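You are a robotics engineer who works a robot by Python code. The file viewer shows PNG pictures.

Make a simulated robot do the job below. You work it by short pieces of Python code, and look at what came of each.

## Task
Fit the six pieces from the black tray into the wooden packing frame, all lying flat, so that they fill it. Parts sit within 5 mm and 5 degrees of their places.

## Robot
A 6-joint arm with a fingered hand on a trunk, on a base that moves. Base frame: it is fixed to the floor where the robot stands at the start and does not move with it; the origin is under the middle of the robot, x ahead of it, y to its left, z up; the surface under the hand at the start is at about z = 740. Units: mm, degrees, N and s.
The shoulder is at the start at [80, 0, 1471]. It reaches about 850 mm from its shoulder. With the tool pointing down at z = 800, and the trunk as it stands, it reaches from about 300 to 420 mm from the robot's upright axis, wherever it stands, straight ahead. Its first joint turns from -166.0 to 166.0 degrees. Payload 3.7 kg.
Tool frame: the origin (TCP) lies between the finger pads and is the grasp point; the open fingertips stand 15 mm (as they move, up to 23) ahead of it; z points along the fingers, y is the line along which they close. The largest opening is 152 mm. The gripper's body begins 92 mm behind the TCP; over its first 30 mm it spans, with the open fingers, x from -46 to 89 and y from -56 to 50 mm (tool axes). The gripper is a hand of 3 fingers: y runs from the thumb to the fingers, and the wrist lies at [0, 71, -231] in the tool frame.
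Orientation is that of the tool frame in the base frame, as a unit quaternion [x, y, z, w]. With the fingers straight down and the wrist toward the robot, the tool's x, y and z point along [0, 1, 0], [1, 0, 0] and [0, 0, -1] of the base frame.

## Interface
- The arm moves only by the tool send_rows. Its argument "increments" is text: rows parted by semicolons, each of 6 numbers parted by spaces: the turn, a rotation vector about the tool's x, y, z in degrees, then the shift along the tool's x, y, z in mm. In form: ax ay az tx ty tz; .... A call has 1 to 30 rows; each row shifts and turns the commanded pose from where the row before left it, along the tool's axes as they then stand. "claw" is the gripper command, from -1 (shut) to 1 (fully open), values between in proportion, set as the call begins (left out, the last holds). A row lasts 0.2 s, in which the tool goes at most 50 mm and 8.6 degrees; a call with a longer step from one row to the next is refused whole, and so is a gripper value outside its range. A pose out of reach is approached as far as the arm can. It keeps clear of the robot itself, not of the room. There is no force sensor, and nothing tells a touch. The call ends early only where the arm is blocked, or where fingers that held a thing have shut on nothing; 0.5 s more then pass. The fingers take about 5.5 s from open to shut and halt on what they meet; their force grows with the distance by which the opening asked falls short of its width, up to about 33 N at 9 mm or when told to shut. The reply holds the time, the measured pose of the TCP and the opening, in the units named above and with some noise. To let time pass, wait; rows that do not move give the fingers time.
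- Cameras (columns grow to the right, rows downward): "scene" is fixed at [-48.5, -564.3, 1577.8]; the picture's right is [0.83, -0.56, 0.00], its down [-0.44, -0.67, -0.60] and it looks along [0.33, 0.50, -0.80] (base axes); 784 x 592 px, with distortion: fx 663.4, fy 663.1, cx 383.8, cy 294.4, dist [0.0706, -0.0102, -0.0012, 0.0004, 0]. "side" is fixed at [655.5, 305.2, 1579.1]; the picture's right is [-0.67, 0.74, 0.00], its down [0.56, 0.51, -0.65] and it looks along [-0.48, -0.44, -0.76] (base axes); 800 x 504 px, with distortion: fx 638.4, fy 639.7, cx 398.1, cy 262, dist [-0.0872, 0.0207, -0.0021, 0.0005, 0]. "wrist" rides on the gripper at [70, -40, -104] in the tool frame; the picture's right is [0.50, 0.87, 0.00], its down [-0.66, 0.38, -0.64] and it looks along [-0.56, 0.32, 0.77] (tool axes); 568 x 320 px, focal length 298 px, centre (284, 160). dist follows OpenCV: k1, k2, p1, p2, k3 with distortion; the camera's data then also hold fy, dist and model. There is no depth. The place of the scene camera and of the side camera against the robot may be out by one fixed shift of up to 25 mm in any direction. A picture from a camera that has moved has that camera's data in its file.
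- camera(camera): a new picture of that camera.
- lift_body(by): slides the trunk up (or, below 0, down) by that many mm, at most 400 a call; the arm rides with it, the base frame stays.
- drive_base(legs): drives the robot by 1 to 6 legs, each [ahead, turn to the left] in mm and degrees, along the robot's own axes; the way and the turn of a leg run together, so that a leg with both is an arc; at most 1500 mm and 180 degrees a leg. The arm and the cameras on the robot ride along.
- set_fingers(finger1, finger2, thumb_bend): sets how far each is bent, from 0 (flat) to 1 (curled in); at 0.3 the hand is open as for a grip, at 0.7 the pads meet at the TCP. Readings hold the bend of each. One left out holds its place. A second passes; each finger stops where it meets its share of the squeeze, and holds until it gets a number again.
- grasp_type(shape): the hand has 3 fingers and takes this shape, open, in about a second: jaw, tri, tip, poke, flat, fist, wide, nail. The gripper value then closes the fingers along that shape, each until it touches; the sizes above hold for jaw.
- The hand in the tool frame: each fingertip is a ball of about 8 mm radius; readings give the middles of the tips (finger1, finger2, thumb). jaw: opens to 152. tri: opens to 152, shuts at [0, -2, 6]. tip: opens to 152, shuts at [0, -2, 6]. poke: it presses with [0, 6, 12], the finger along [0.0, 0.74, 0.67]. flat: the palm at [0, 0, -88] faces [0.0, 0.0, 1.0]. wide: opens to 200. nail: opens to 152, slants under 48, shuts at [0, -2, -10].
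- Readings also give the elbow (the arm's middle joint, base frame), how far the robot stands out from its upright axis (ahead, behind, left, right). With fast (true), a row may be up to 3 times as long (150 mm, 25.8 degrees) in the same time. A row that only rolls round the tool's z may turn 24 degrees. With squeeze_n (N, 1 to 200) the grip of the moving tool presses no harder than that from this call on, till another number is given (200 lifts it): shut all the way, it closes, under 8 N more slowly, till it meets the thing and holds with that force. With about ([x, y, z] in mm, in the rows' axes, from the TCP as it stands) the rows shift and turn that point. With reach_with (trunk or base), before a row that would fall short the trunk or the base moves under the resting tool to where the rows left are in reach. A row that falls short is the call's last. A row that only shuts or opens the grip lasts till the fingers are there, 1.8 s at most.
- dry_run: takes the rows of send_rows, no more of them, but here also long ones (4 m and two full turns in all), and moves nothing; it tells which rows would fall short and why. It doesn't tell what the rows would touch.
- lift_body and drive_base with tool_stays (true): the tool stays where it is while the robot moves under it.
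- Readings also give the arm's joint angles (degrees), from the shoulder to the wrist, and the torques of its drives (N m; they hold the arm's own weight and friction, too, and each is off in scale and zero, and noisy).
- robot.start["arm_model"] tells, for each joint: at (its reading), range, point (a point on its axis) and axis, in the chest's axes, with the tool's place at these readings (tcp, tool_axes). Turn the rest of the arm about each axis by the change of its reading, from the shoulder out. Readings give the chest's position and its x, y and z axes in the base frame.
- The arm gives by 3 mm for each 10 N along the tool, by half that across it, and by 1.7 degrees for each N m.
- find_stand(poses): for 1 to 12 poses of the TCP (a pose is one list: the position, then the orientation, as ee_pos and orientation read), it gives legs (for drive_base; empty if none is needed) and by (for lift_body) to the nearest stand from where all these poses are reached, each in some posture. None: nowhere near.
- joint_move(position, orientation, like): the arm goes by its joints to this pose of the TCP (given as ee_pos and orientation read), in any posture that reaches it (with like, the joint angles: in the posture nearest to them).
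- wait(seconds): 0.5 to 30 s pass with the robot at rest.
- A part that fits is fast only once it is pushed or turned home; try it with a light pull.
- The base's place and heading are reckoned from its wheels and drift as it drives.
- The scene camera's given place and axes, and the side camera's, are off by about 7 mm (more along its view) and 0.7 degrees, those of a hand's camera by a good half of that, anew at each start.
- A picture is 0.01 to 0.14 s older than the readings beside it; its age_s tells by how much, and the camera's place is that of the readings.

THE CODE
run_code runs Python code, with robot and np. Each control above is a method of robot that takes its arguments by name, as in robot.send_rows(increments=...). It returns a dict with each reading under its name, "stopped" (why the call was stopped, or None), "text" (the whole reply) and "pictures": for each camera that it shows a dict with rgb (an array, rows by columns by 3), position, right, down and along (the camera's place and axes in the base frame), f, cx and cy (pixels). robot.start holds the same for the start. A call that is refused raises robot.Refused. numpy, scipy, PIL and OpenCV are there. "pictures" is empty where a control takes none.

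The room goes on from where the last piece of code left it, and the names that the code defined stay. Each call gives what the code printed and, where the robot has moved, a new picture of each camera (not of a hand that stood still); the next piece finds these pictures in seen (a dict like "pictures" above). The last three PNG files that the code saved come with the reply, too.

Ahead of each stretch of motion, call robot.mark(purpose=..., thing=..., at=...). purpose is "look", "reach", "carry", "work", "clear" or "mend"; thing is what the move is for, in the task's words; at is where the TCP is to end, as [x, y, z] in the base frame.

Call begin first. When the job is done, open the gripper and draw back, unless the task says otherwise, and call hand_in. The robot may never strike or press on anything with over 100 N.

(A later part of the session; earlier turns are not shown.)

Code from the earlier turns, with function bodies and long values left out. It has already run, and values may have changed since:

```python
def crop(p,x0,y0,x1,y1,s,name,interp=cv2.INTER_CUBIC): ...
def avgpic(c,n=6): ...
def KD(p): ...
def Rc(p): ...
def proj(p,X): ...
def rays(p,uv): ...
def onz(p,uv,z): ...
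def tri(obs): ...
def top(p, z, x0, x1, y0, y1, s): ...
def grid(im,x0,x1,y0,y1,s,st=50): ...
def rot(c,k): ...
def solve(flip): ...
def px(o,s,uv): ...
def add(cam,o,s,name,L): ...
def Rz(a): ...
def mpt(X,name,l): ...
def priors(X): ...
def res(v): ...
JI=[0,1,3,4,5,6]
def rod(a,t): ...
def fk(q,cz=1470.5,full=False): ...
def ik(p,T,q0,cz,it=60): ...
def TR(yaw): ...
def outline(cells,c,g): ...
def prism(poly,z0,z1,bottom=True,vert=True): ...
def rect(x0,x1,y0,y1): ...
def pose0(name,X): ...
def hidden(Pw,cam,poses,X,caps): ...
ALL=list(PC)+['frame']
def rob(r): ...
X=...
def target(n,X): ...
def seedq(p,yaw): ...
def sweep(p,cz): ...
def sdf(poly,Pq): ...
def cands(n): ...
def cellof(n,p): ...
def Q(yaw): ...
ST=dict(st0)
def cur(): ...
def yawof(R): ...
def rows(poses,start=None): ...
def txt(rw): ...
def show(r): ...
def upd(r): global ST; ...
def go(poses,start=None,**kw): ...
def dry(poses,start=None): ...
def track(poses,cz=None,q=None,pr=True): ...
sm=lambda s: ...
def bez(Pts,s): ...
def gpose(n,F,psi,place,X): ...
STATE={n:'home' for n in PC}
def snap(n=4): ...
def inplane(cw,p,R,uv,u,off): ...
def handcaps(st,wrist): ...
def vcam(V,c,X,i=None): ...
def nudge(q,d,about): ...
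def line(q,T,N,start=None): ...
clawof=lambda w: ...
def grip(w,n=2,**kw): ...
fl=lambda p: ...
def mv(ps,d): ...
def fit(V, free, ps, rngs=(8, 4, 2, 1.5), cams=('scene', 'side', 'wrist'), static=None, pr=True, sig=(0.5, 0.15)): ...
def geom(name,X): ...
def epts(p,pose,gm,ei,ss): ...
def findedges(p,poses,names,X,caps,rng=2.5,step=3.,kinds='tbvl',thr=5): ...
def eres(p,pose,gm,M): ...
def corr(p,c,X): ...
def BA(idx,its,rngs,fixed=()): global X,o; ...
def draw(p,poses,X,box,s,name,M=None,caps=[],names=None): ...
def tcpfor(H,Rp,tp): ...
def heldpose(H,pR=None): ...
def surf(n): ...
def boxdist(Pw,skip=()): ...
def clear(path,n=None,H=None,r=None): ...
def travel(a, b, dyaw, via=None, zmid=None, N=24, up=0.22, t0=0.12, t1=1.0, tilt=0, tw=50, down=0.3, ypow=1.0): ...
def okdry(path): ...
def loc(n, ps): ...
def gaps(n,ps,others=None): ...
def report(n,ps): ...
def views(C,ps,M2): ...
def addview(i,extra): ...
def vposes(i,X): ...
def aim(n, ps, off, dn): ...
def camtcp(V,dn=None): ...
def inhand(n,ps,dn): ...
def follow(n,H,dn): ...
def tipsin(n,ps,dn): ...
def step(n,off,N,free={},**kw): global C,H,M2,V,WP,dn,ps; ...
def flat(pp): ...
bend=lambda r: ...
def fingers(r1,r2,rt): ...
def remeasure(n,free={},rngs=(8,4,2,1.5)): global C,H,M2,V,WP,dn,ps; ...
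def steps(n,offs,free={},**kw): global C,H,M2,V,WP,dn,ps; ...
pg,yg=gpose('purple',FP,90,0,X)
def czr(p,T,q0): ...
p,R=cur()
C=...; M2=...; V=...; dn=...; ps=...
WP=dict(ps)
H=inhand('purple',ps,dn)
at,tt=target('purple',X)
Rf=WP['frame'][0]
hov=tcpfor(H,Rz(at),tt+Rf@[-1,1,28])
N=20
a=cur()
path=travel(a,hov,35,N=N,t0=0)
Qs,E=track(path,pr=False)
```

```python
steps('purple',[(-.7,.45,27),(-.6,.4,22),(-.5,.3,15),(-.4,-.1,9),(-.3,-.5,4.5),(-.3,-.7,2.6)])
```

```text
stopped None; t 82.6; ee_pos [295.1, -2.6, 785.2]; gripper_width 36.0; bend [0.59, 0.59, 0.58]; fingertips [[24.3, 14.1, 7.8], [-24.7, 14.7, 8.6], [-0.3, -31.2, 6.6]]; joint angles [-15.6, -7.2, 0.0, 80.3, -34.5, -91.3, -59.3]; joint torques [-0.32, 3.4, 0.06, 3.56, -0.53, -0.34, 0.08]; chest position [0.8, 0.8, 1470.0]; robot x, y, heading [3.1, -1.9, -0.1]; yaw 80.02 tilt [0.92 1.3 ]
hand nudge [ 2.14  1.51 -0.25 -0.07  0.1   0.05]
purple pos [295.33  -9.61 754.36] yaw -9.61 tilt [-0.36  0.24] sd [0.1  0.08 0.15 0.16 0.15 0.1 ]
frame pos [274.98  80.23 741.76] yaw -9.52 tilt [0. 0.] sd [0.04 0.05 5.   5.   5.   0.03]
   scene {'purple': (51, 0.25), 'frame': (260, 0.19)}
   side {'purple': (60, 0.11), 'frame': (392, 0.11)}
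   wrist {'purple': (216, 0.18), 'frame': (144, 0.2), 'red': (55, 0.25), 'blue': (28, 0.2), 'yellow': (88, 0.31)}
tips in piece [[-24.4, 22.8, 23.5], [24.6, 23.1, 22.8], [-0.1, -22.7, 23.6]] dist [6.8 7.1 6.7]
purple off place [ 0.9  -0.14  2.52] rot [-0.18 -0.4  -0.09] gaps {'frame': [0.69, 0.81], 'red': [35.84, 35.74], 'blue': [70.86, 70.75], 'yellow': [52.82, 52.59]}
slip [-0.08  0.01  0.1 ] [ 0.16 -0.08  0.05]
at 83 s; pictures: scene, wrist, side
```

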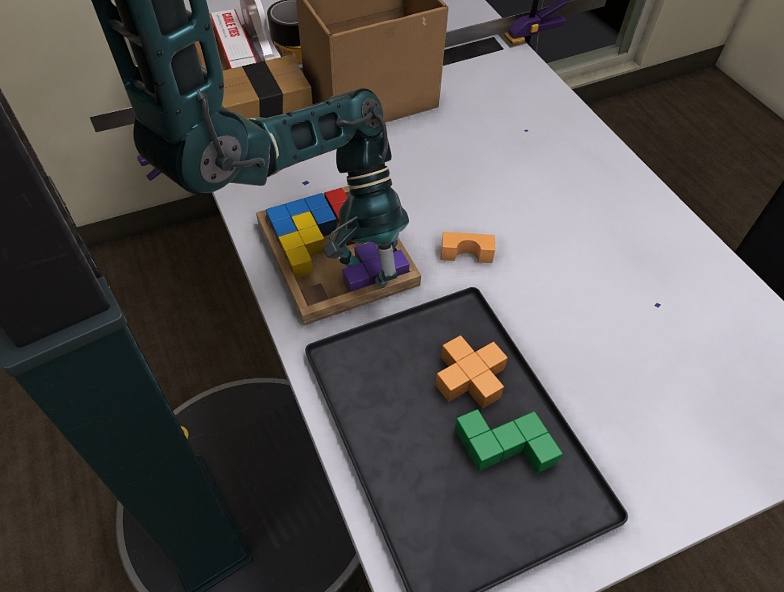

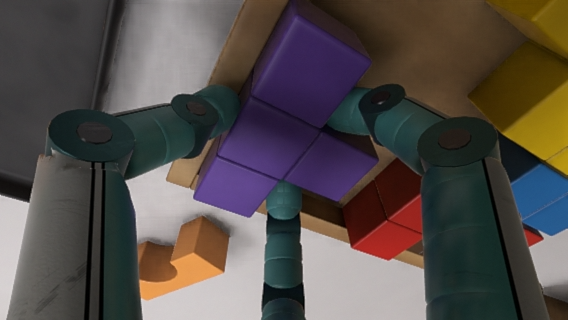

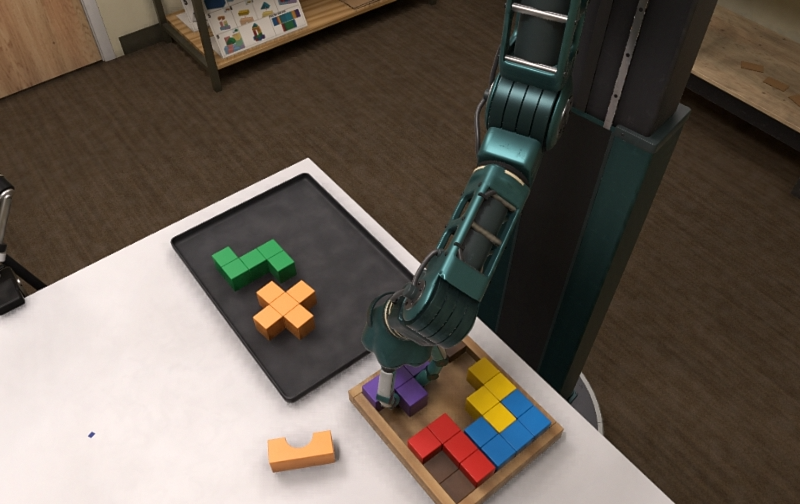

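```python
def shift(n,ds,**kw):
    global WP,H
    WP=dict(ps);H=inhand(n,ps,dn);p,R=cur();Rf=ps['frame'][0]
    go([(p+Rf@np.array(d,float),R) for d in ds],**kw);remeasure(n,{'frame':'flat'},rngs=(6,3,2,1.5));report(n,ps)
shift('purple',[(-1.1,-.7,-.5)])
```

```text
stopped None; t 83.0; ee_pos [294.1, -2.0, 785.6]; gripper_width 36.0; bend [0.59, 0.58, 0.58]; fingertips [[24.3, 14.1, 7.8], [-24.7, 14.7, 8.6], [-0.3, -31.2, 6.6]]; joint angles [-15.6, -7.4, 0.0, 80.4, -34.5, -91.3, -59.3]; joint torques [-0.28, 2.87, 0.09, 3.66, -0.5, -0.29, 0.08]; chest position [0.7, 0.8, 1470.0]; robot x, y, heading [3.1, -1.9, -0.1]; yaw 80.02 tilt [0.92 1.3 ]
hand nudge [ 0.63  0.47 -1.2  -0.23  0.12 -0.04]
purple pos [294.08  -9.81 754.09] yaw -9.64 tilt [-0.41  0.22] sd [0.1  0.08 0.15 0.17 0.15 0.11]
frame pos [274.97  80.2  741.76] yaw -9.52 tilt [0. 0.] sd [0.04 0.05 5.   5.   5.   0.03]
   scene {'purple': (57, 0.24), 'frame': (262, 0.19)}
   side {'purple': (62, 0.11), 'frame': (394, 0.11)}
   wrist {'purple': (215, 0.19), 'frame': (148, 0.18), 'red': (53, 0.27), 'blue': (27, 0.21), 'yellow': (93, 0.35)}
tips in piece [[-24.4, 22.8, 23.5], [24.6, 23.1, 22.8], [-0.1, -22.7, 23.6]] dist [6.8 7.1 6.7]
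slip [-0.03  0.03  0.02] [-0.06 -0.03 -0.  ]
purple off place [-0.31 -0.52  2.25] rot [-0.15 -0.45 -0.12] gaps {'frame': [1.09, 1.14], 'red': [36.26, 36.18], 'blue': [71.21, 71.12], 'yellow': [52.27, 52.04]}
at 83 s; pictures: scene, wrist, side
```

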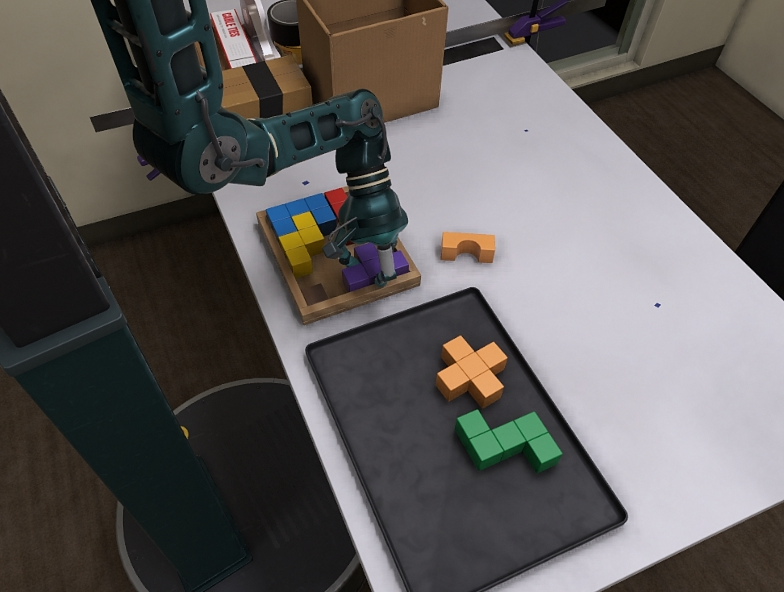

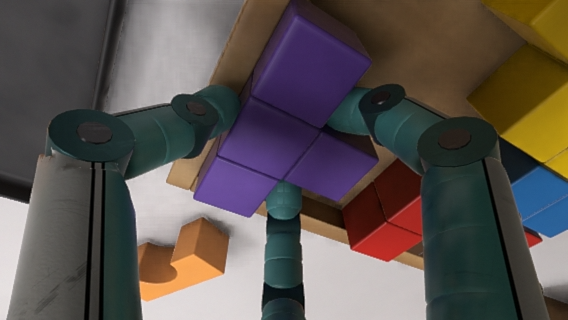

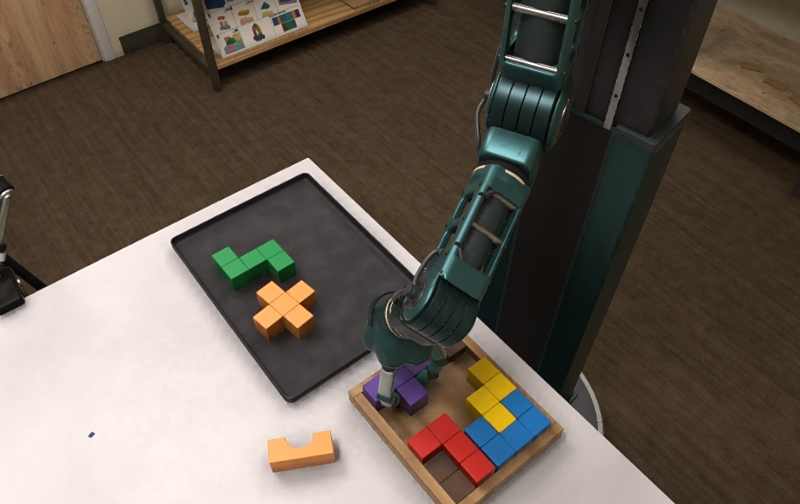

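```python
def release(n,rs,dz):
    global V,ps,dn,C,M2,WP
    WP=dict(ps);robot.mark(purpose='clear',thing=n+' piece',at=fl(cur()[0]+[0,0,30]))
    fingers(*rs)
    STATE[n]='in';V=snap();WP[n]=(WP[n][0],WP[n][1]-[0,0,dz])
    ps,dn,C,M2=fit(V,{n:'all','frame':'flat'},WP,rngs=(6,3,2,1.5),sig=(1.2,.2));tipsin(n,ps,dn);report(n,ps);WP=dict(ps)
release('purple',(38,38,39),2)
d,a_=loc('purple',ps)
FO=(-12,-12);pg,yg=gpose('orange',FO,105,0,X)
path=travel(cur(),(np.array([pg[0],pg[1],808.]),TR(yg)),24,zmid=816,N=17,up=.3,t0=.2)
Qs,E=track(path,pr=False);print(Qs[::3][:,JI].round(),E.max());clear(path)
if np.abs(d).max()<1.3 and np.abs(a_).max()<.8 and okdry(path):
    WP['purple']=flat(ps['purple'])
    go(path[:4]);robot.mark(purpose='reach',thing='orange piece',at=fl([pg[0],pg[1],778]))
    go(path[4:],start=path[3],claw=clawof(98))
    V=snap();ps,dn,C,M2=fit(V,{'orange':'flat'},WP,rngs=(6,3,2,1.5),sig=(1.5,.2));tipsin('orange',ps,dn)
    ps,dn,C,M2=fit(V,{n:'flat' for n in ALL},ps,rngs=(2,1.5),sig=(1.5,.2),pr=False);report('purple',ps)
    draw(C['wrist'],ps,X,(60,0,510,320),3,'a.png',M2['wrist'],handcaps(ST,1))
```

```text
stopped None; t 84.1; ee_pos [292.2, -2.0, 785.3]; gripper_width 53.6; bend [0.54, 0.54, 0.53]; fingertips [[33.0, 18.5, 7.0], [-34.0, 19.9, 6.7], [0.9, -41.1, 5.3]]; joint angles [-15.5, -7.5, 0.0, 80.5, -34.5, -91.2, -59.4]; joint torques [-0.19, 3.13, -0.06, 3.33, -0.48, -0.32, 0.06]; chest position [0.6, 0.9, 1470.0]; robot x, y, heading [3.1, -1.9, -0.1]; yaw 80.02 tilt [0.92 1.3 ]
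hand nudge [ 1.09  2.29  0.46 -0.01  0.01  0.11]
purple pos [293.56 -10.05 752.18] yaw -9.57 tilt [0.22 0.12] sd [0.1  0.08 0.14 0.18 0.15 0.09]
frame pos [274.96  80.14 741.76] yaw -9.53 tilt [0. 0.] sd [0.04 0.05 5.   5.   5.   0.03]
   scene {'purple': (63, 0.2), 'frame': (257, 0.19)}
   side {'purple': (64, 0.13), 'frame': (391, 0.1)}
   wrist {'purple': (234, 0.14), 'frame': (201, 0.16), 'red': (76, 0.35), 'blue': (1, 0.2), 'yellow': (65, 0.32)}
tips in piece [[-33.1, 26.8, 26.0], [33.9, 27.8, 27.1], [-1.4, -33.0, 26.5]] dist [10.8 11.8 17. ]
purple off place [-0.77 -0.79  0.34] rot [-0.16  0.19 -0.04] gaps {'frame': [0.89, 0.94], 'red': [36.57, 36.48], 'blue': [71.54, 71.46], 'yellow': [52.21, 52.22]}
[[ -16.   -8.   82.  -34.  -92.  -60.]
 [ -16.  -10.   89.  -35.  -96.  -63.]
 [  -6.  -11.   91.  -38.  -88.  -75.]
 [  13.  -11.   91.  -40.  -73.  -94.]
 [  30.   -7.   87.  -36.  -58. -115.]
 [  39.   -3.   81.  -31.  -49. -128.]] 0.03369347713144337
clearance 2p 3p 8p 14p 16p 16p 16p 21p 37p 30o 24o 24o 23o 20o 17o 15o 14o
every row is in reach
stopped None; t 85.4; ee_pos [294.1, -3.1, 812.9]; gripper_width 53.6; bend [0.54, 0.54, 0.53]; fingertips [[33.3, 18.9, 4.9], [-34.0, 19.9, 6.7], [0.9, -41.1, 5.3]]; joint angles [-15.3, -9.3, 0.0, 88.4, -34.9, -95.9, -63.4]; joint torques [-0.59, 2.99, 0.04, 3.56, -0.48, -0.38, 0.01]; chest position [0.4, 0.7, 1470.0]; robot x, y, heading [3.1, -1.9, -0.1]; yaw 80.60 tilt [0.8  1.31]
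stopped None; t 88.2; ee_pos [305.8, -242.6, 807.6]; gripper_width 96.6; bend [0.44, 0.45, 0.45]; fingertips [[49.0, 29.7, 6.1], [-49.3, 27.5, 6.1], [-0.9, -57.0, 6.3]]; joint angles [39.6, -1.9, 0.0, 79.5, -31.1, -48.0, -128.9]; joint torques [-0.25, 4.94, 0.02, 4.36, -0.32, 0.35, 0.05]; chest position [0.5, 0.7, 1470.0]; robot x, y, heading [3.1, -1.9, -0.1]; yaw 104.36 tilt [-0.23 -0.03]
hand nudge [-0.49 -0.03  0.33 -0.1  -0.02  0.1 ]
orange pos [ 316.01 -229.65  745.47] yaw -0.74 tilt [0. 0.] sd [0.08 0.09 5.   5.   5.   0.08]
   scene {'orange': (67, 0.09)}
   side {'orange': (107, 0.09)}
   wrist {'orange': (294, 0.12), 'green': (40, 0.69), 'frame': (17, 0.28)}
tips in piece [[-64.7, 3.8, 56.2], [30.9, 27.0, 55.6], [5.9, -67.2, 55.9]] dist [14.7 11.  17.2]
purple off place [-0.58 -1.1  -0.  ] rot [ 0.    0.   -0.04] gaps {'frame': [0.58, 0.58], 'red': [36.71, 36.71], 'blue': [71.7, 71.7], 'yellow': [52.52, 52.52]}
at 88 s; pictures: scene, wrist, side, a.png
```

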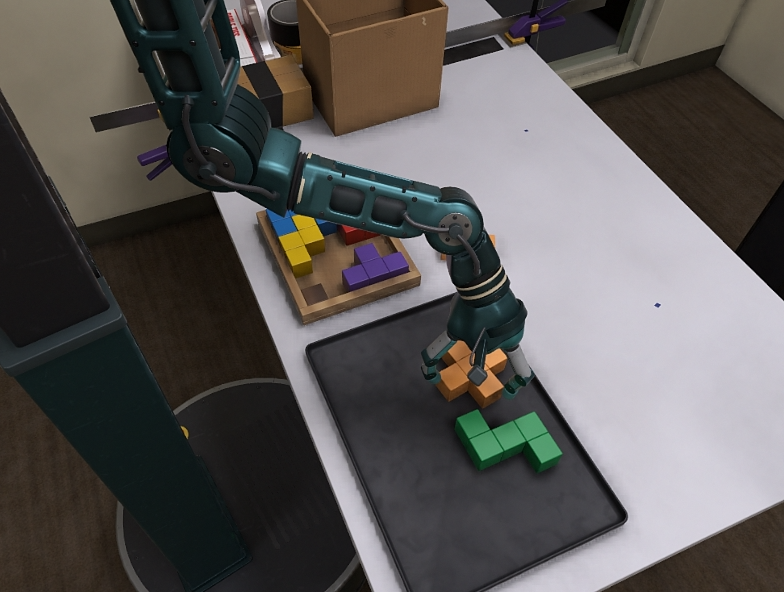

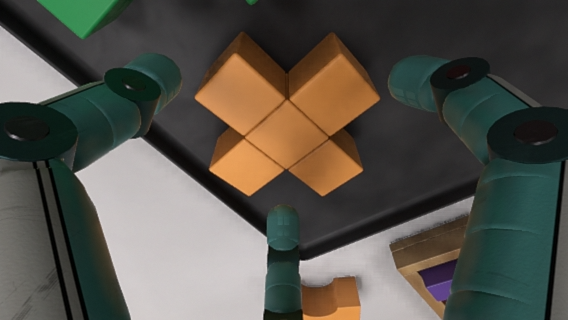

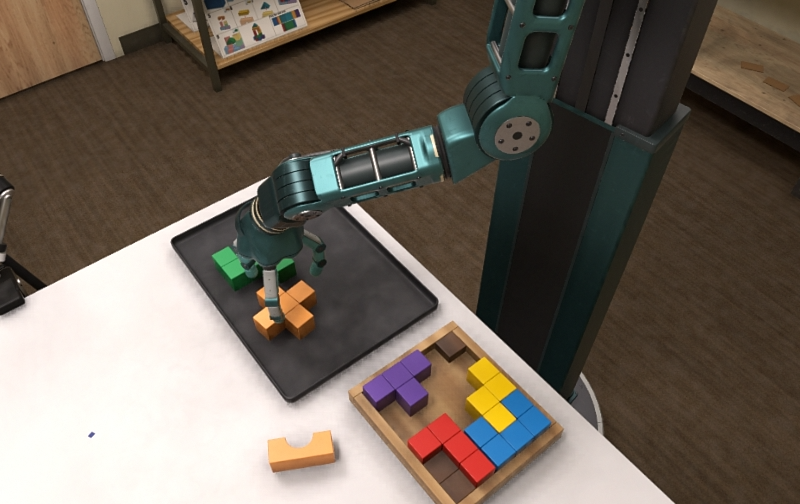

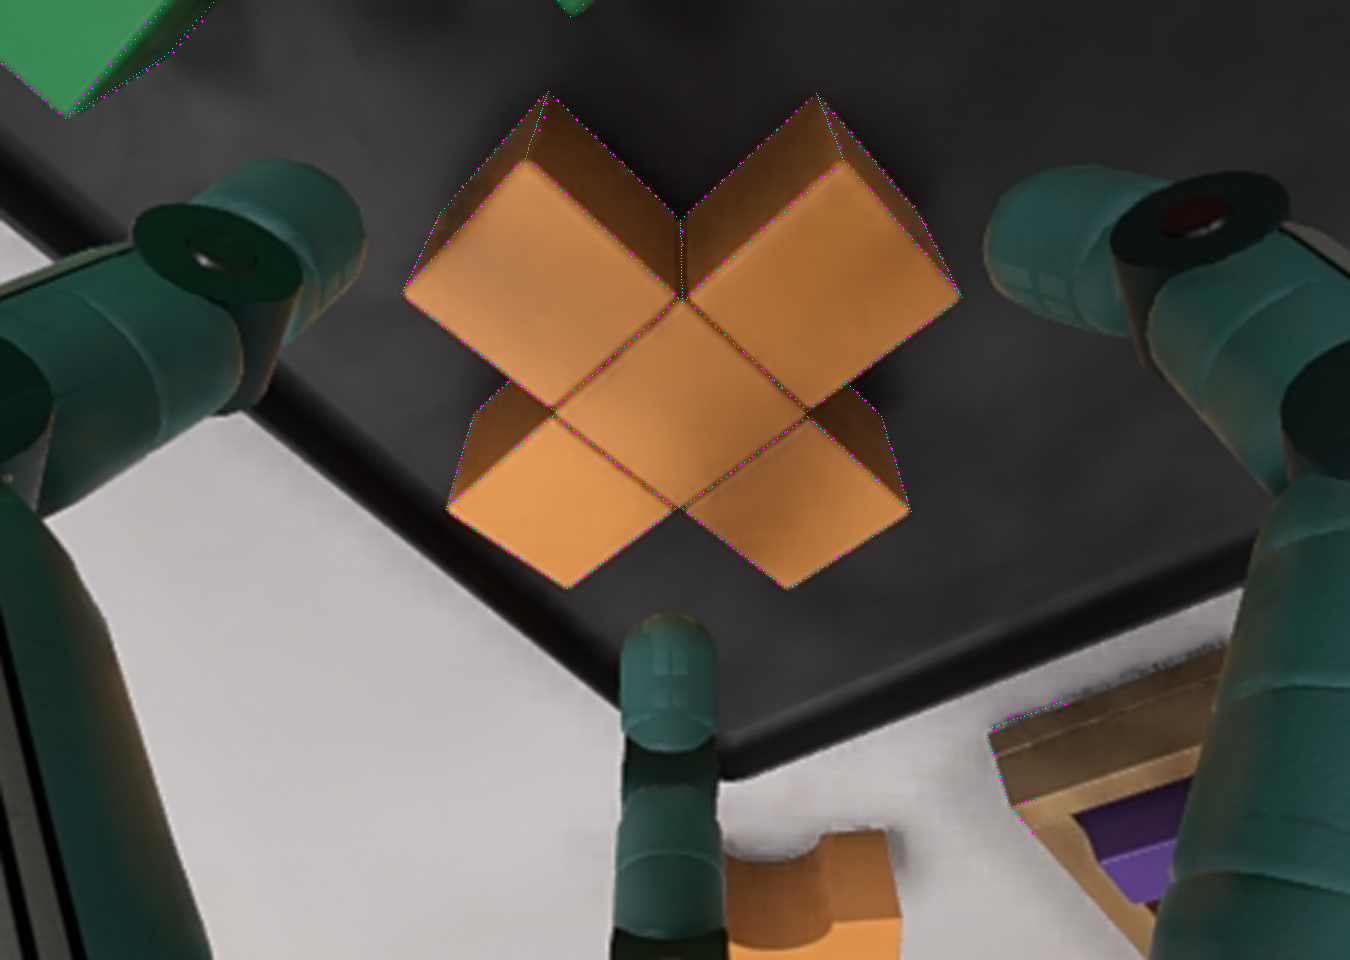

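```python
WP=dict(ps);p,R=cur()
q=p+[-2.2,1.2,-29.5];path=line(q,TR(yg),5)
for k in range(5): path[k][0][:2]=(p+(q-p)*sm((k+1)/2.5))[:2]
go(path);fingers(40,42.5,42)
V=snap();ps,dn,C,M2=fit(V,{'orange':'all'},WP,rngs=(8,4,2,1.5),sig=(1.5,.2));tipsin('orange',ps,dn)
WP=dict(ps);H=inhand('orange',ps,dn);at,tt=target('orange',X)
robot.mark(purpose='carry',thing='orange piece',at=fl(tcpfor(H,Rz(at),tt)[0]))
p,R=cur();go(line(p+[0,0,36],R,5));STATE['orange']='held';remeasure('orange',{'frame':'flat'})
Rf=WP['frame'][0]
hov=tcpfor(H,Rz(at),tt+Rf@[-.3,0,42])
path=travel(cur(),hov,-9,via=(275,-90),zmid=830,N=15,up=.4,t0=0)
Qs,E=track(path,pr=False);print(Qs[::2][:,JI].round(),E.max());clear(path,'orange',H);dry(path+[(hov[0]-[0,0,40],hov[1])])
```

```text
stopped None; t 89.7; ee_pos [302.4, -239.5, 778.4]; gripper_width 96.6; bend [0.44, 0.45, 0.45]; fingertips [[49.0, 29.7, 6.1], [-49.3, 27.5, 6.1], [-0.9, -57.0, 6.3]]; joint angles [39.8, -0.5, 0.0, 70.9, -34.6, -41.6, -123.5]; joint torques [-0.63, 6.07, 0.04, 3.74, -0.42, 0.21, 0.07]; chest position [0.5, 0.7, 1470.0]; robot x, y, heading [3.1, -1.9, -0.1]; yaw 104.25 tilt [0.23 0.03]
stopped None; t 90.9; ee_pos [302.8, -239.8, 778.8]; gripper_width 60.0; bend [0.5, 0.46, 0.53]; fingertips [[40.2, 23.3, 7.5], [-45.9, 26.6, 6.2], [0.5, -39.4, 6.1]]; joint angles [39.9, -0.4, 0.0, 70.9, -34.4, -41.7, -123.7]; joint torques [0.19, 5.35, -0.06, 3.95, -0.19, 0.27, 0.0]; chest position [0.4, 0.7, 1470.0]; robot x, y, heading [3.1, -1.9, -0.1]; yaw 104.25 tilt [0.21 0.14]
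hand nudge [-0.14  0.29  0.31 -0.2  -0.02  0.15]
orange pos [ 316.82 -223.6   745.37] yaw -4.83 tilt [-0.03  0.42] sd [0.08 0.08 0.13 0.13 0.15 0.08]
   scene {'orange': (16, 0.3)}
   side {'orange': (102, 0.1)}
   wrist {'orange': (268, 0.12), 'green': (71, 0.13), 'frame': (13, 0.08)}
tips in piece [[-56.8, -8.8, 25.2], [23.5, 22.4, 26.8], [1.2, -55.1, 26.5]] dist [6.8 6.4 5.1]
stopped None; t 92.2; ee_pos [302.3, -240.7, 815.3]; gripper_width 59.1; bend [0.5, 0.46, 0.53]; fingertips [[40.2, 23.3, 7.5], [-46.7, 27.1, 6.4], [0.7, -40.2, 4.7]]; joint angles [40.0, -3.1, 0.0, 82.3, -30.0, -48.9, -130.2]; joint torques [-0.24, 5.27, -0.29, 4.18, -0.34, 0.32, 0.01]; chest position [0.7, 0.7, 1470.0]; robot x, y, heading [3.1, -1.9, -0.1]; yaw 104.25 tilt [0.23 0.03]
hand nudge [-1.3   0.63  0.73 -0.11  0.12  0.16]
orange pos [ 316.67 -223.69  781.19] yaw -5.58 tilt [0.04 1.75] sd [0.1  0.13 0.16 0.12 0.16 0.08]
frame pos [275.    80.28 741.76] yaw -9.51 tilt [0. 0.] sd [0.04 0.04 5.   5.   5.   0.03]
   scene {'orange': (21, 0.14), 'frame': (242, 0.14)}
   side {'orange': (106, 0.09), 'frame': (489, 0.1)}
   wrist {'orange': (271, 0.12), 'frame': (30, 0.16), 'green': (37, 0.51)}
tips in piece [[-56.9, -10.2, 25.2], [23.6, 22.6, 27.2], [1.7, -56.7, 26.7]] dist [6.9 6.6 6.7]
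slip [-0.38  0.04  0.09] [1.28 0.26 0.71]
[[  40.   -4.   84.  -30.  -50. -130.]
 [  36.   -7.   89.  -31.  -53. -126.]
 [  27.  -13.   95.  -34.  -59. -118.]
 [  15.  -18.   99.  -38.  -66. -106.]
 [  -1.  -22.  102.  -40.  -75.  -92.]
 [ -17.  -23.  103.  -39.  -85.  -79.]
 [ -29.  -23.  103.  -37.  -92.  -69.]
 [ -33.  -23.  102.  -35.  -95.  -65.]] 0.04102569054047336
clearance 24g 33g 49g 69g 60f 41f 23p 12p 12p 12p 12p 12p 10p 9p 9p
16 rows, max turn 0.4 shift 40.0 would fall short: row 10, 11, 12, 13, 14 (row 10: the arm would meet the robot's body; short by 6.0 mm and 0.0 degrees; another posture of the arm reaches the last pose; with reach_with the robot looks for a place from which the rows are in reach)
fingertips at the last pose, as now bent (base frame): [[176.0, 35.0, 778.0], [261.0, 54.0, 779.0], [226.0, -20.0, 779.0]]
at 92 s; pictures: scene, wrist, side
```

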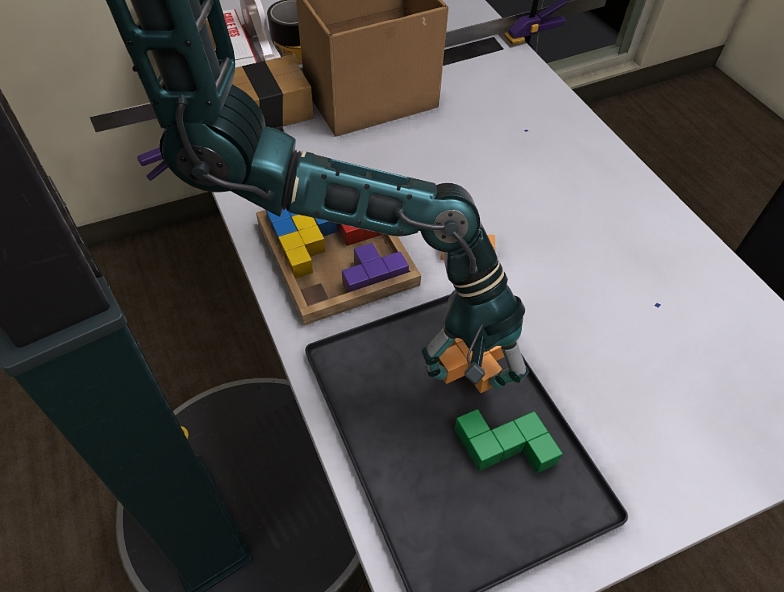

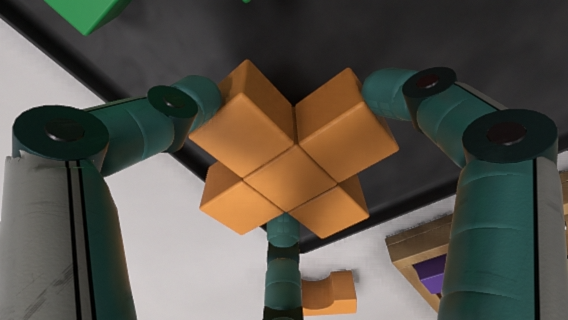

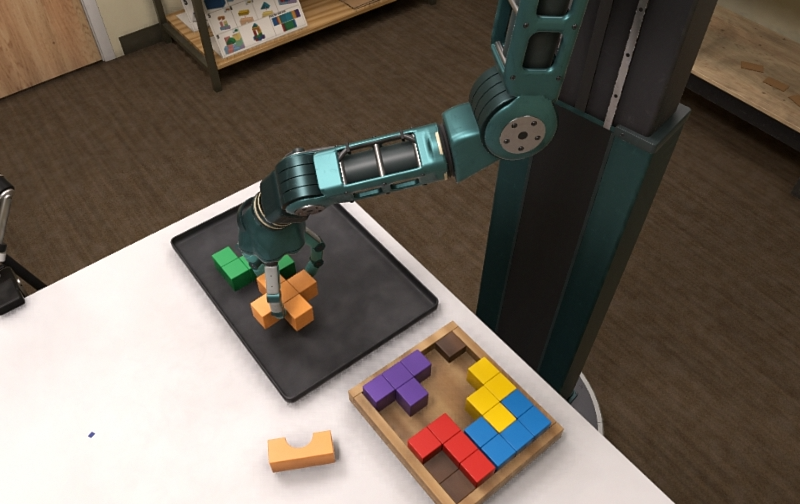

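```python
upd(robot.lift_body(by=8));remeasure('orange',{'frame':'flat'})
hov=tcpfor(H,Rz(at),tt+Rf@[0,0,41]);print(hov[0],yawof(hov[1]))
for via in((290,-40),(300,-10),(310,15)):
    path=travel(cur(),hov,-4,via=via,zmid=829,N=16,up=.4,t0=0)
    Qs,E=track(path,pr=False);print(via,Qs[-6:][:,:2].round(1).tolist(),E.max());clear(path,'orange',H);dry(path+[(hov[0]-[4,4,-3],hov[1]),(hov[0]-[0,0,40],hov[1])])
```

```text
stopped None; t 92.9; ee_pos [301.7, -241.0, 820.6]; gripper_width 59.1; bend [0.5, 0.46, 0.53]; fingertips [[40.2, 23.3, 7.5], [-46.7, 27.1, 6.4], [0.7, -40.2, 4.7]]; joint angles [40.0, -3.0, 0.0, 82.0, -30.0, -48.8, -130.2]; joint torques [-0.32, 5.9, 0.07, 4.16, -0.43, 0.49, 0.11]; chest position [-0.5, 0.3, 1479.3]; robot x, y, heading [3.1, -1.9, -0.1]; yaw 104.25 tilt [0.23 0.03]
hand nudge [ 1.02  0.91  0.35 -0.03  0.12  0.08]
orange pos [ 316.25 -223.6   788.6 ] yaw -5.61 tilt [0.18 1.72] sd [0.11 0.14 0.17 0.12 0.16 0.08]
frame pos [275.    80.28 741.76] yaw -9.51 tilt [0. 0.] sd [0.04 0.04 5.   5.   5.   0.03]
   scene {'orange': (20, 0.17), 'frame': (257, 0.14)}
   side {'orange': (106, 0.1), 'frame': (490, 0.1)}
   wrist {'orange': (279, 0.13), 'frame': (29, 0.32), 'green': (31, 0.75)}
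tips in piece [[-57.0, -10.3, 25.3], [23.6, 22.6, 27.2], [1.6, -56.8, 26.8]] dist [7.  6.6 6.8]
slip [-0.04  0.03  0.04] [-0.02 -0.02 -0.01]
[218.8037842   18.75413742 825.36064359] 100.23200909639681
(290, -40) [[-17.5, -20.7], [-22.8, -21.3], [-27.2, -21.7], [-30.5, -22.1], [-32.6, -22.3], [-33.3, -22.3]] 0.034193133210709464
clearance 26g 37g 54g 72f 50f 31f 12p 11p 11p 11p 11p 11p 10p 9p 8p 8p
18 rows, max turn 0.4 shift 43.4 would fall short: row 17 (row 17: the arm would meet the robot's body; short by 3.0 mm and 0.0 degrees; another posture of the arm reaches the last pose; with reach_with the robot looks for a place from which the rows are in reach)
fingertips at the last pose, as now bent (base frame): [[177.0, 35.0, 780.0], [262.0, 54.0, 780.0], [227.0, -20.0, 780.0]]
(300, -10) [[-20.6, -19.6], [-25.0, -20.4], [-28.5, -21.1], [-31.1, -21.8], [-32.7, -22.2], [-33.3, -22.3]] 0.048260012977056205
clearance 27g 39g 59g 65f 41f 21p 10p 11p 11p 11p 11p 11p 10p 9p 8p 8p
18 rows, max turn 0.4 shift 43.4 would fall short: row 17 (row 17: the arm would meet the robot's body; short by 3.0 mm and 0.0 degrees; another posture of the arm reaches the last pose; with reach_with the robot looks for a place from which the rows are in reach)
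fingertips at the last pose, as now bent (base frame): [[177.0, 35.0, 780.0], [262.0, 54.0, 780.0], [227.0, -20.0, 781.0]]
(310, 15) [[-22.9, -18.6], [-26.7, -19.6], [-29.6, -20.6], [-31.6, -21.5], [-32.9, -22.1], [-33.3, -22.3]] 0.021800333022194498
clearance 27g 41g 63g 58f 34f 12p 10p 11p 11p 11p 11p 11p 10p 9p 8p 8p
18 rows, max turn 0.4 shift 43.4 would fall short: row 17 (row 17: the arm would meet the robot's body; short by 3.0 mm and 0.0 degrees; another posture of the arm reaches the last pose; with reach_with the robot looks for a place from which the rows are in reach)
fingertips at the last pose, as now bent (base frame): [[177.0, 35.0, 780.0], [262.0, 54.0, 780.0], [227.0, -20.0, 781.0]]
at 93 s; pictures: scene, wrist, side
```

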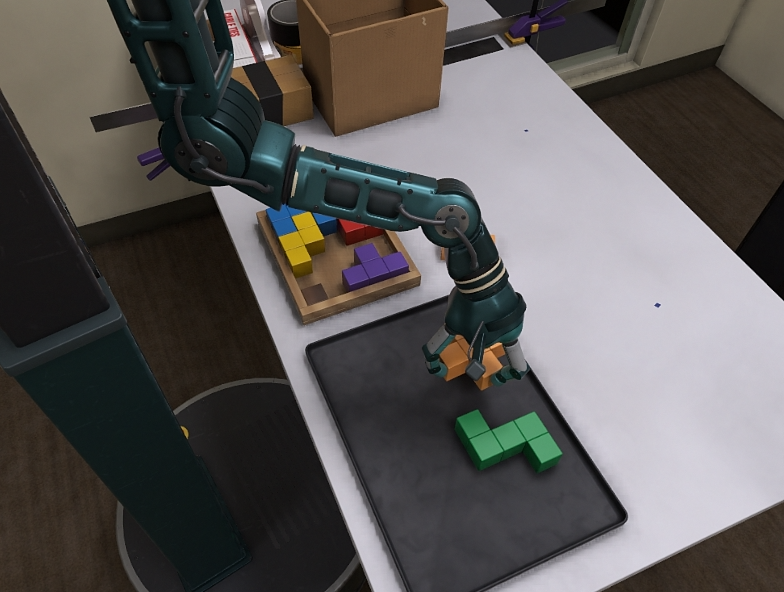

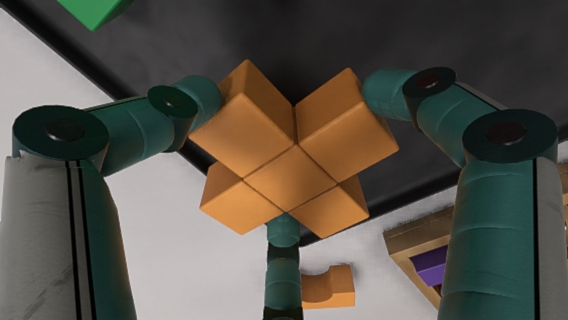

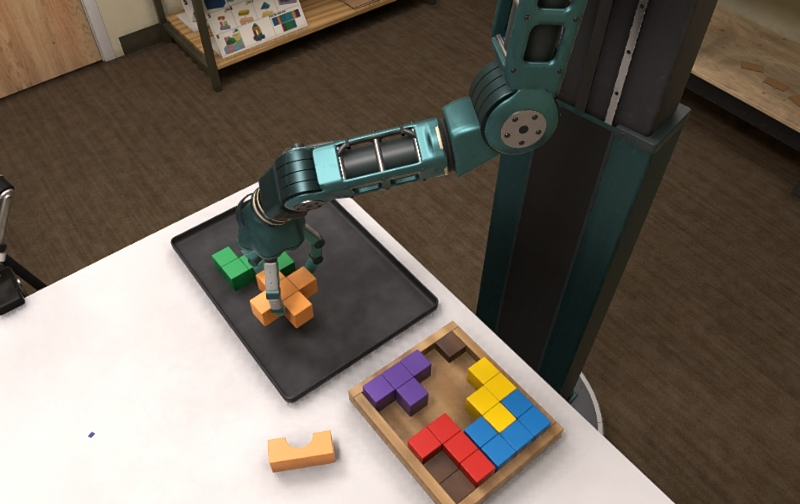

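```python
hov=tcpfor(H,Rz(at),tt+Rf@[1.5,1.5,42])
path=travel(cur(),hov,-4,via=(298,-15),zmid=831,N=16,up=.35,t0=0)
if okdry(path):
    go(path);remeasure('orange',{'frame':'flat'},rngs=(6,3,2,1.5));report('orange',ps);views(C,ps,M2)
```

```text
every row is in reach
stopped None; t 96.3; ee_pos [222.0, 20.8, 826.9]; gripper_width 59.2; bend [0.5, 0.46, 0.53]; fingertips [[40.2, 23.3, 7.5], [-46.7, 27.1, 6.4], [-0.5, -39.2, 5.4]]; joint angles [-33.1, -21.7, 0.0, 99.7, -35.2, -94.3, -64.4]; joint torques [0.17, 0.29, 0.0, 3.66, -0.49, -0.31, 0.02]; chest position [-0.4, 0.4, 1479.0]; robot x, y, heading [3.1, -1.9, -0.1]; yaw 99.99 tilt [-0.12  1.37]
hand nudge [ 0.93 -0.07 -0.67 -0.08  0.03 -0.01]
orange pos [237.4   38.69 794.68] yaw -9.72 tilt [0.34 0.04] sd [0.08 0.07 0.1  0.11 0.11 0.07]
frame pos [275.01  80.27 741.76] yaw -9.53 tilt [0. 0.] sd [0.03 0.04 5.   5.   5.   0.03]
   scene {'orange': (51, 0.19), 'frame': (303, 0.15)}
   side {'orange': (120, 0.12), 'frame': (390, 0.11)}
   wrist {'orange': (275, 0.14), 'frame': (162, 0.17), 'red': (44, 0.12), 'blue': (78, 0.26), 'yellow': (62, 0.09), 'purple': (33, 0.19)}
tips in piece [[-57.1, -10.4, 25.4], [23.4, 22.5, 27.2], [2.3, -55.5, 26.3]] dist [7.1 6.5 5.5]
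slip [-0.19  0.07  0.07] [-0.04 -0.06  0.04]
orange off place [ 3.81  3.82 42.84] rot [-0.09  0.33 -0.2 ] gaps {'frame': [5.37, 5.46], 'red': [32.06, 32.0], 'blue': [32.71, 32.65], 'yellow': [-0.75, -0.81], 'purple': [-2.66, -2.84]}
at 96 s; pictures: scene, wrist, side, a.png, b.png, c.png
```

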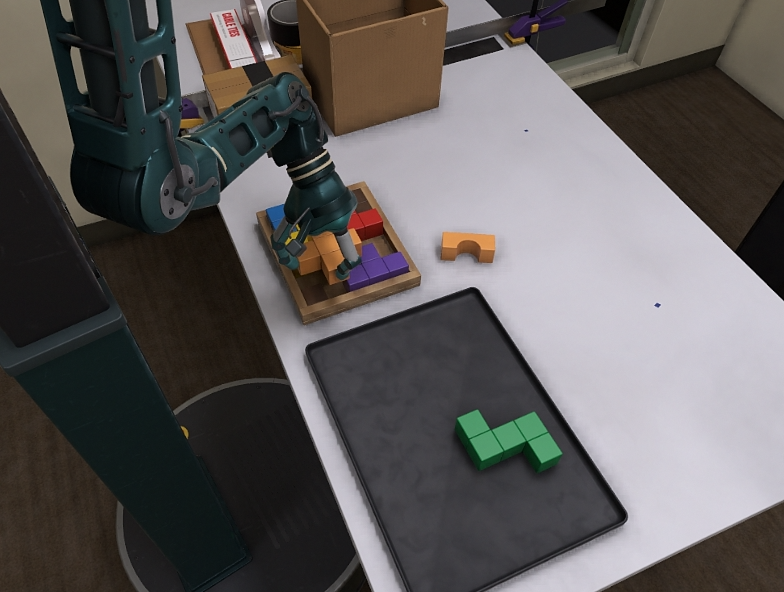

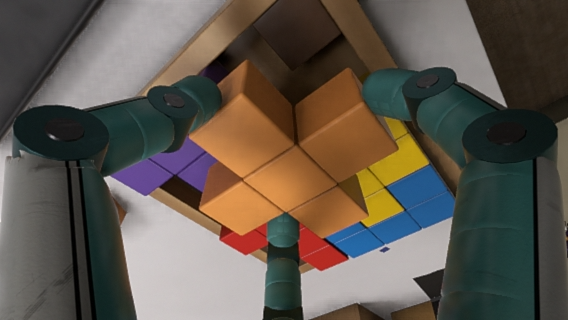

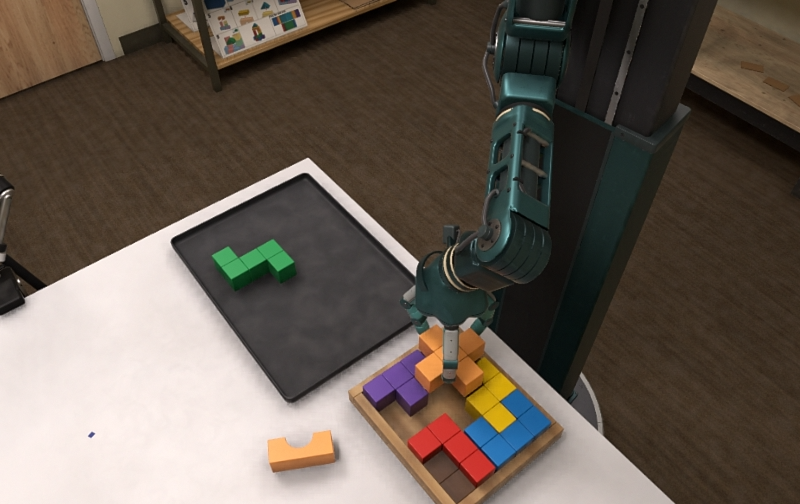

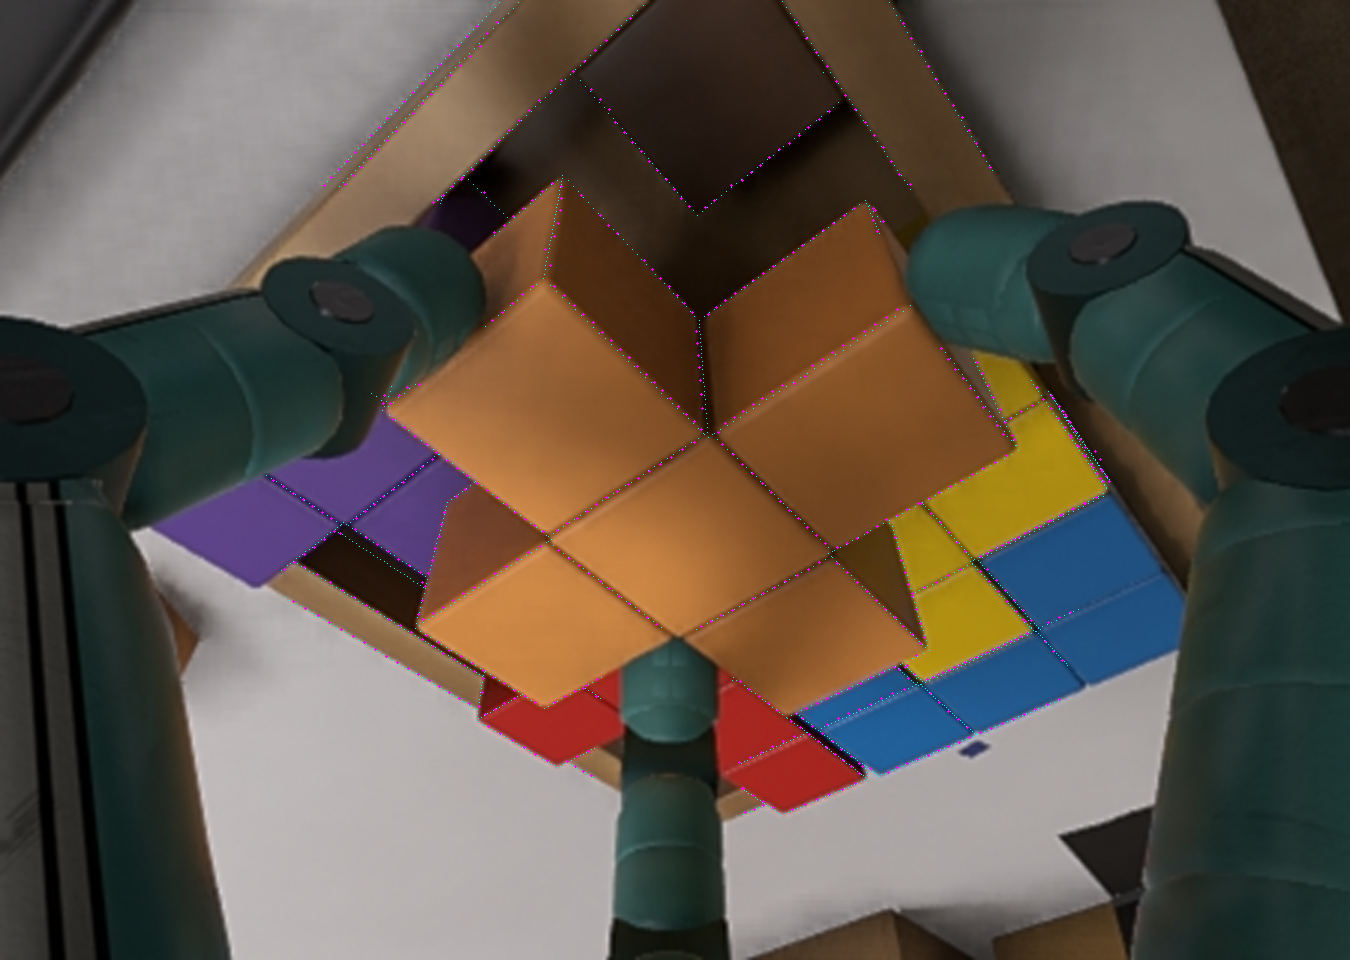

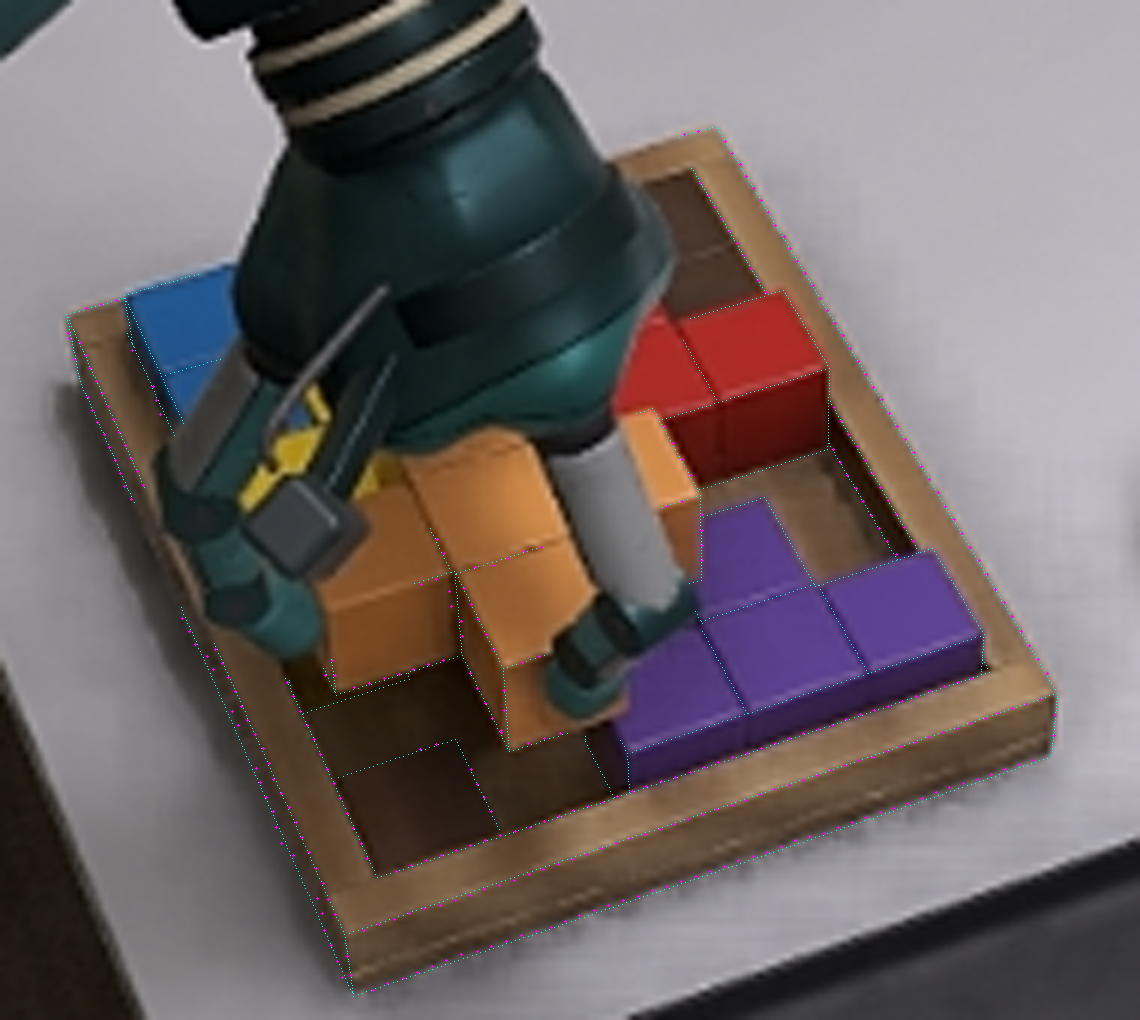

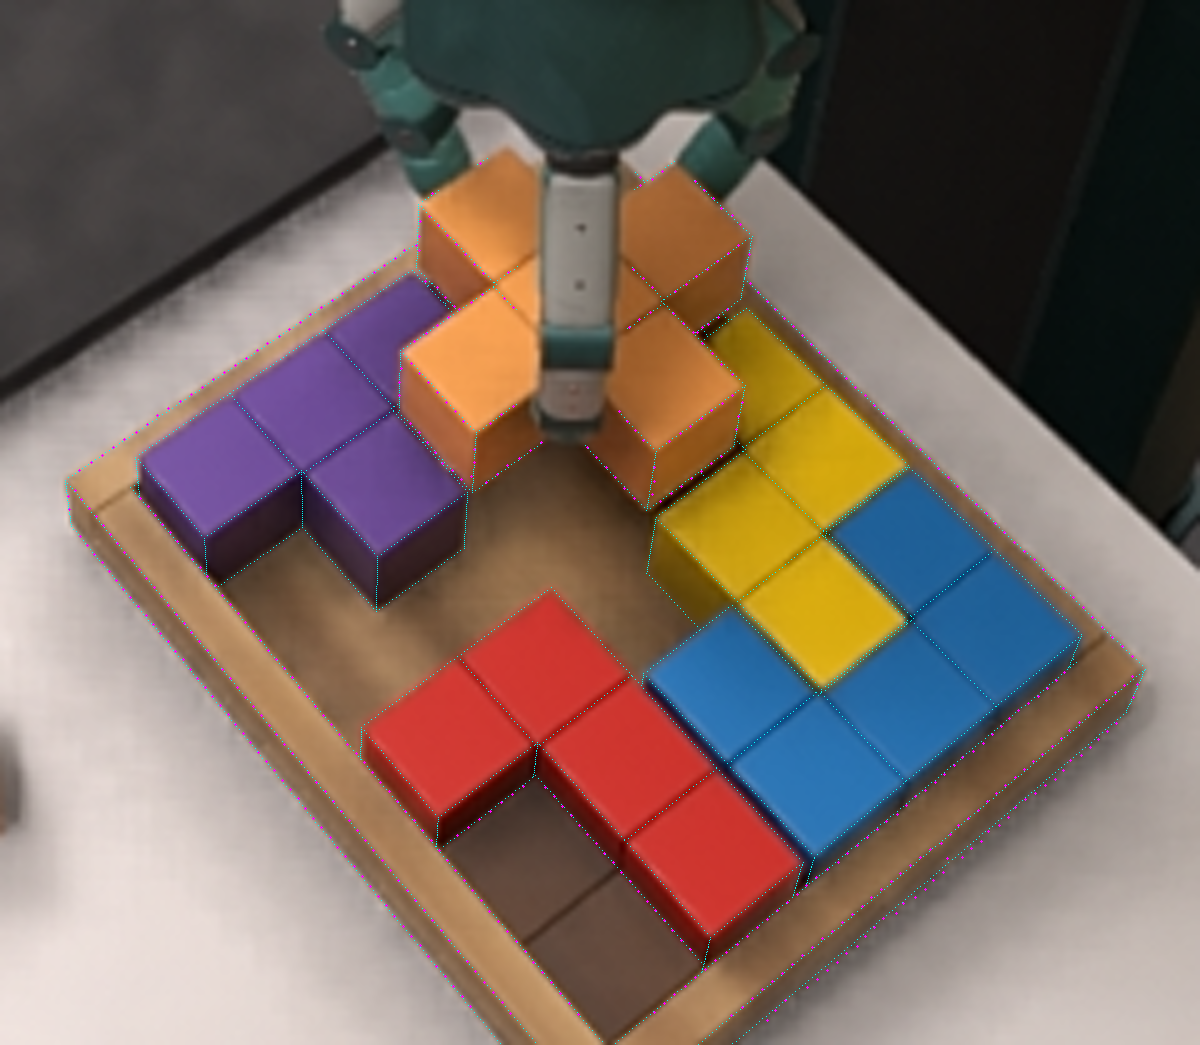

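```python
steps('orange',[(2.6,2.8,41),(.5,1.1,38),(-.5,.3,36.2)])
```

```text
stopped None; t 97.3; ee_pos [216.9, 16.4, 821.2]; gripper_width 59.2; bend [0.5, 0.46, 0.53]; fingertips [[40.2, 23.3, 7.5], [-46.7, 27.1, 6.4], [-0.5, -39.2, 5.4]]; joint angles [-33.5, -22.7, 0.0, 98.7, -35.3, -92.2, -63.0]; joint torques [0.19, 0.23, 0.01, 3.54, -0.65, -0.17, 0.02]; chest position [-0.2, 0.5, 1479.0]; robot x, y, heading [3.1, -1.9, -0.1]; yaw 100.56 tilt [0.55 1.55]
hand nudge [ 0.08  1.22 -0.32 -0.01  0.1   0.11]
orange pos [232.77  35.53 787.88] yaw -9.28 tilt [-0.22 -0.02] sd [0.07 0.07 0.1  0.11 0.11 0.07]
frame pos [275.01  80.28 741.76] yaw -9.54 tilt [0. 0.] sd [0.03 0.04 5.   5.   5.   0.03]
   scene {'orange': (49, 0.14), 'frame': (296, 0.15)}
   side {'orange': (118, 0.13), 'frame': (393, 0.11)}
   wrist {'orange': (279, 0.16), 'frame': (167, 0.19), 'red': (57, 0.15), 'blue': (79, 0.24), 'yellow': (80, 0.09), 'purple': (39, 0.15)}
tips in piece [[-57.1, -10.4, 25.3], [23.4, 22.6, 27.2], [2.4, -55.5, 26.2]] dist [7.1 6.6 5.5]
orange off place [-0.21 -0.07 36.04] rot [ 0.06 -0.21  0.26] gaps {'frame': [1.33, 1.27], 'red': [35.64, 35.68], 'blue': [36.51, 36.54], 'yellow': [1.98, 1.86], 'purple': [1.17, 1.29]}
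slip [ 0.05 -0.02 -0.02] [0.01 0.05 0.04]
at 97 s; pictures: scene, wrist, side
```

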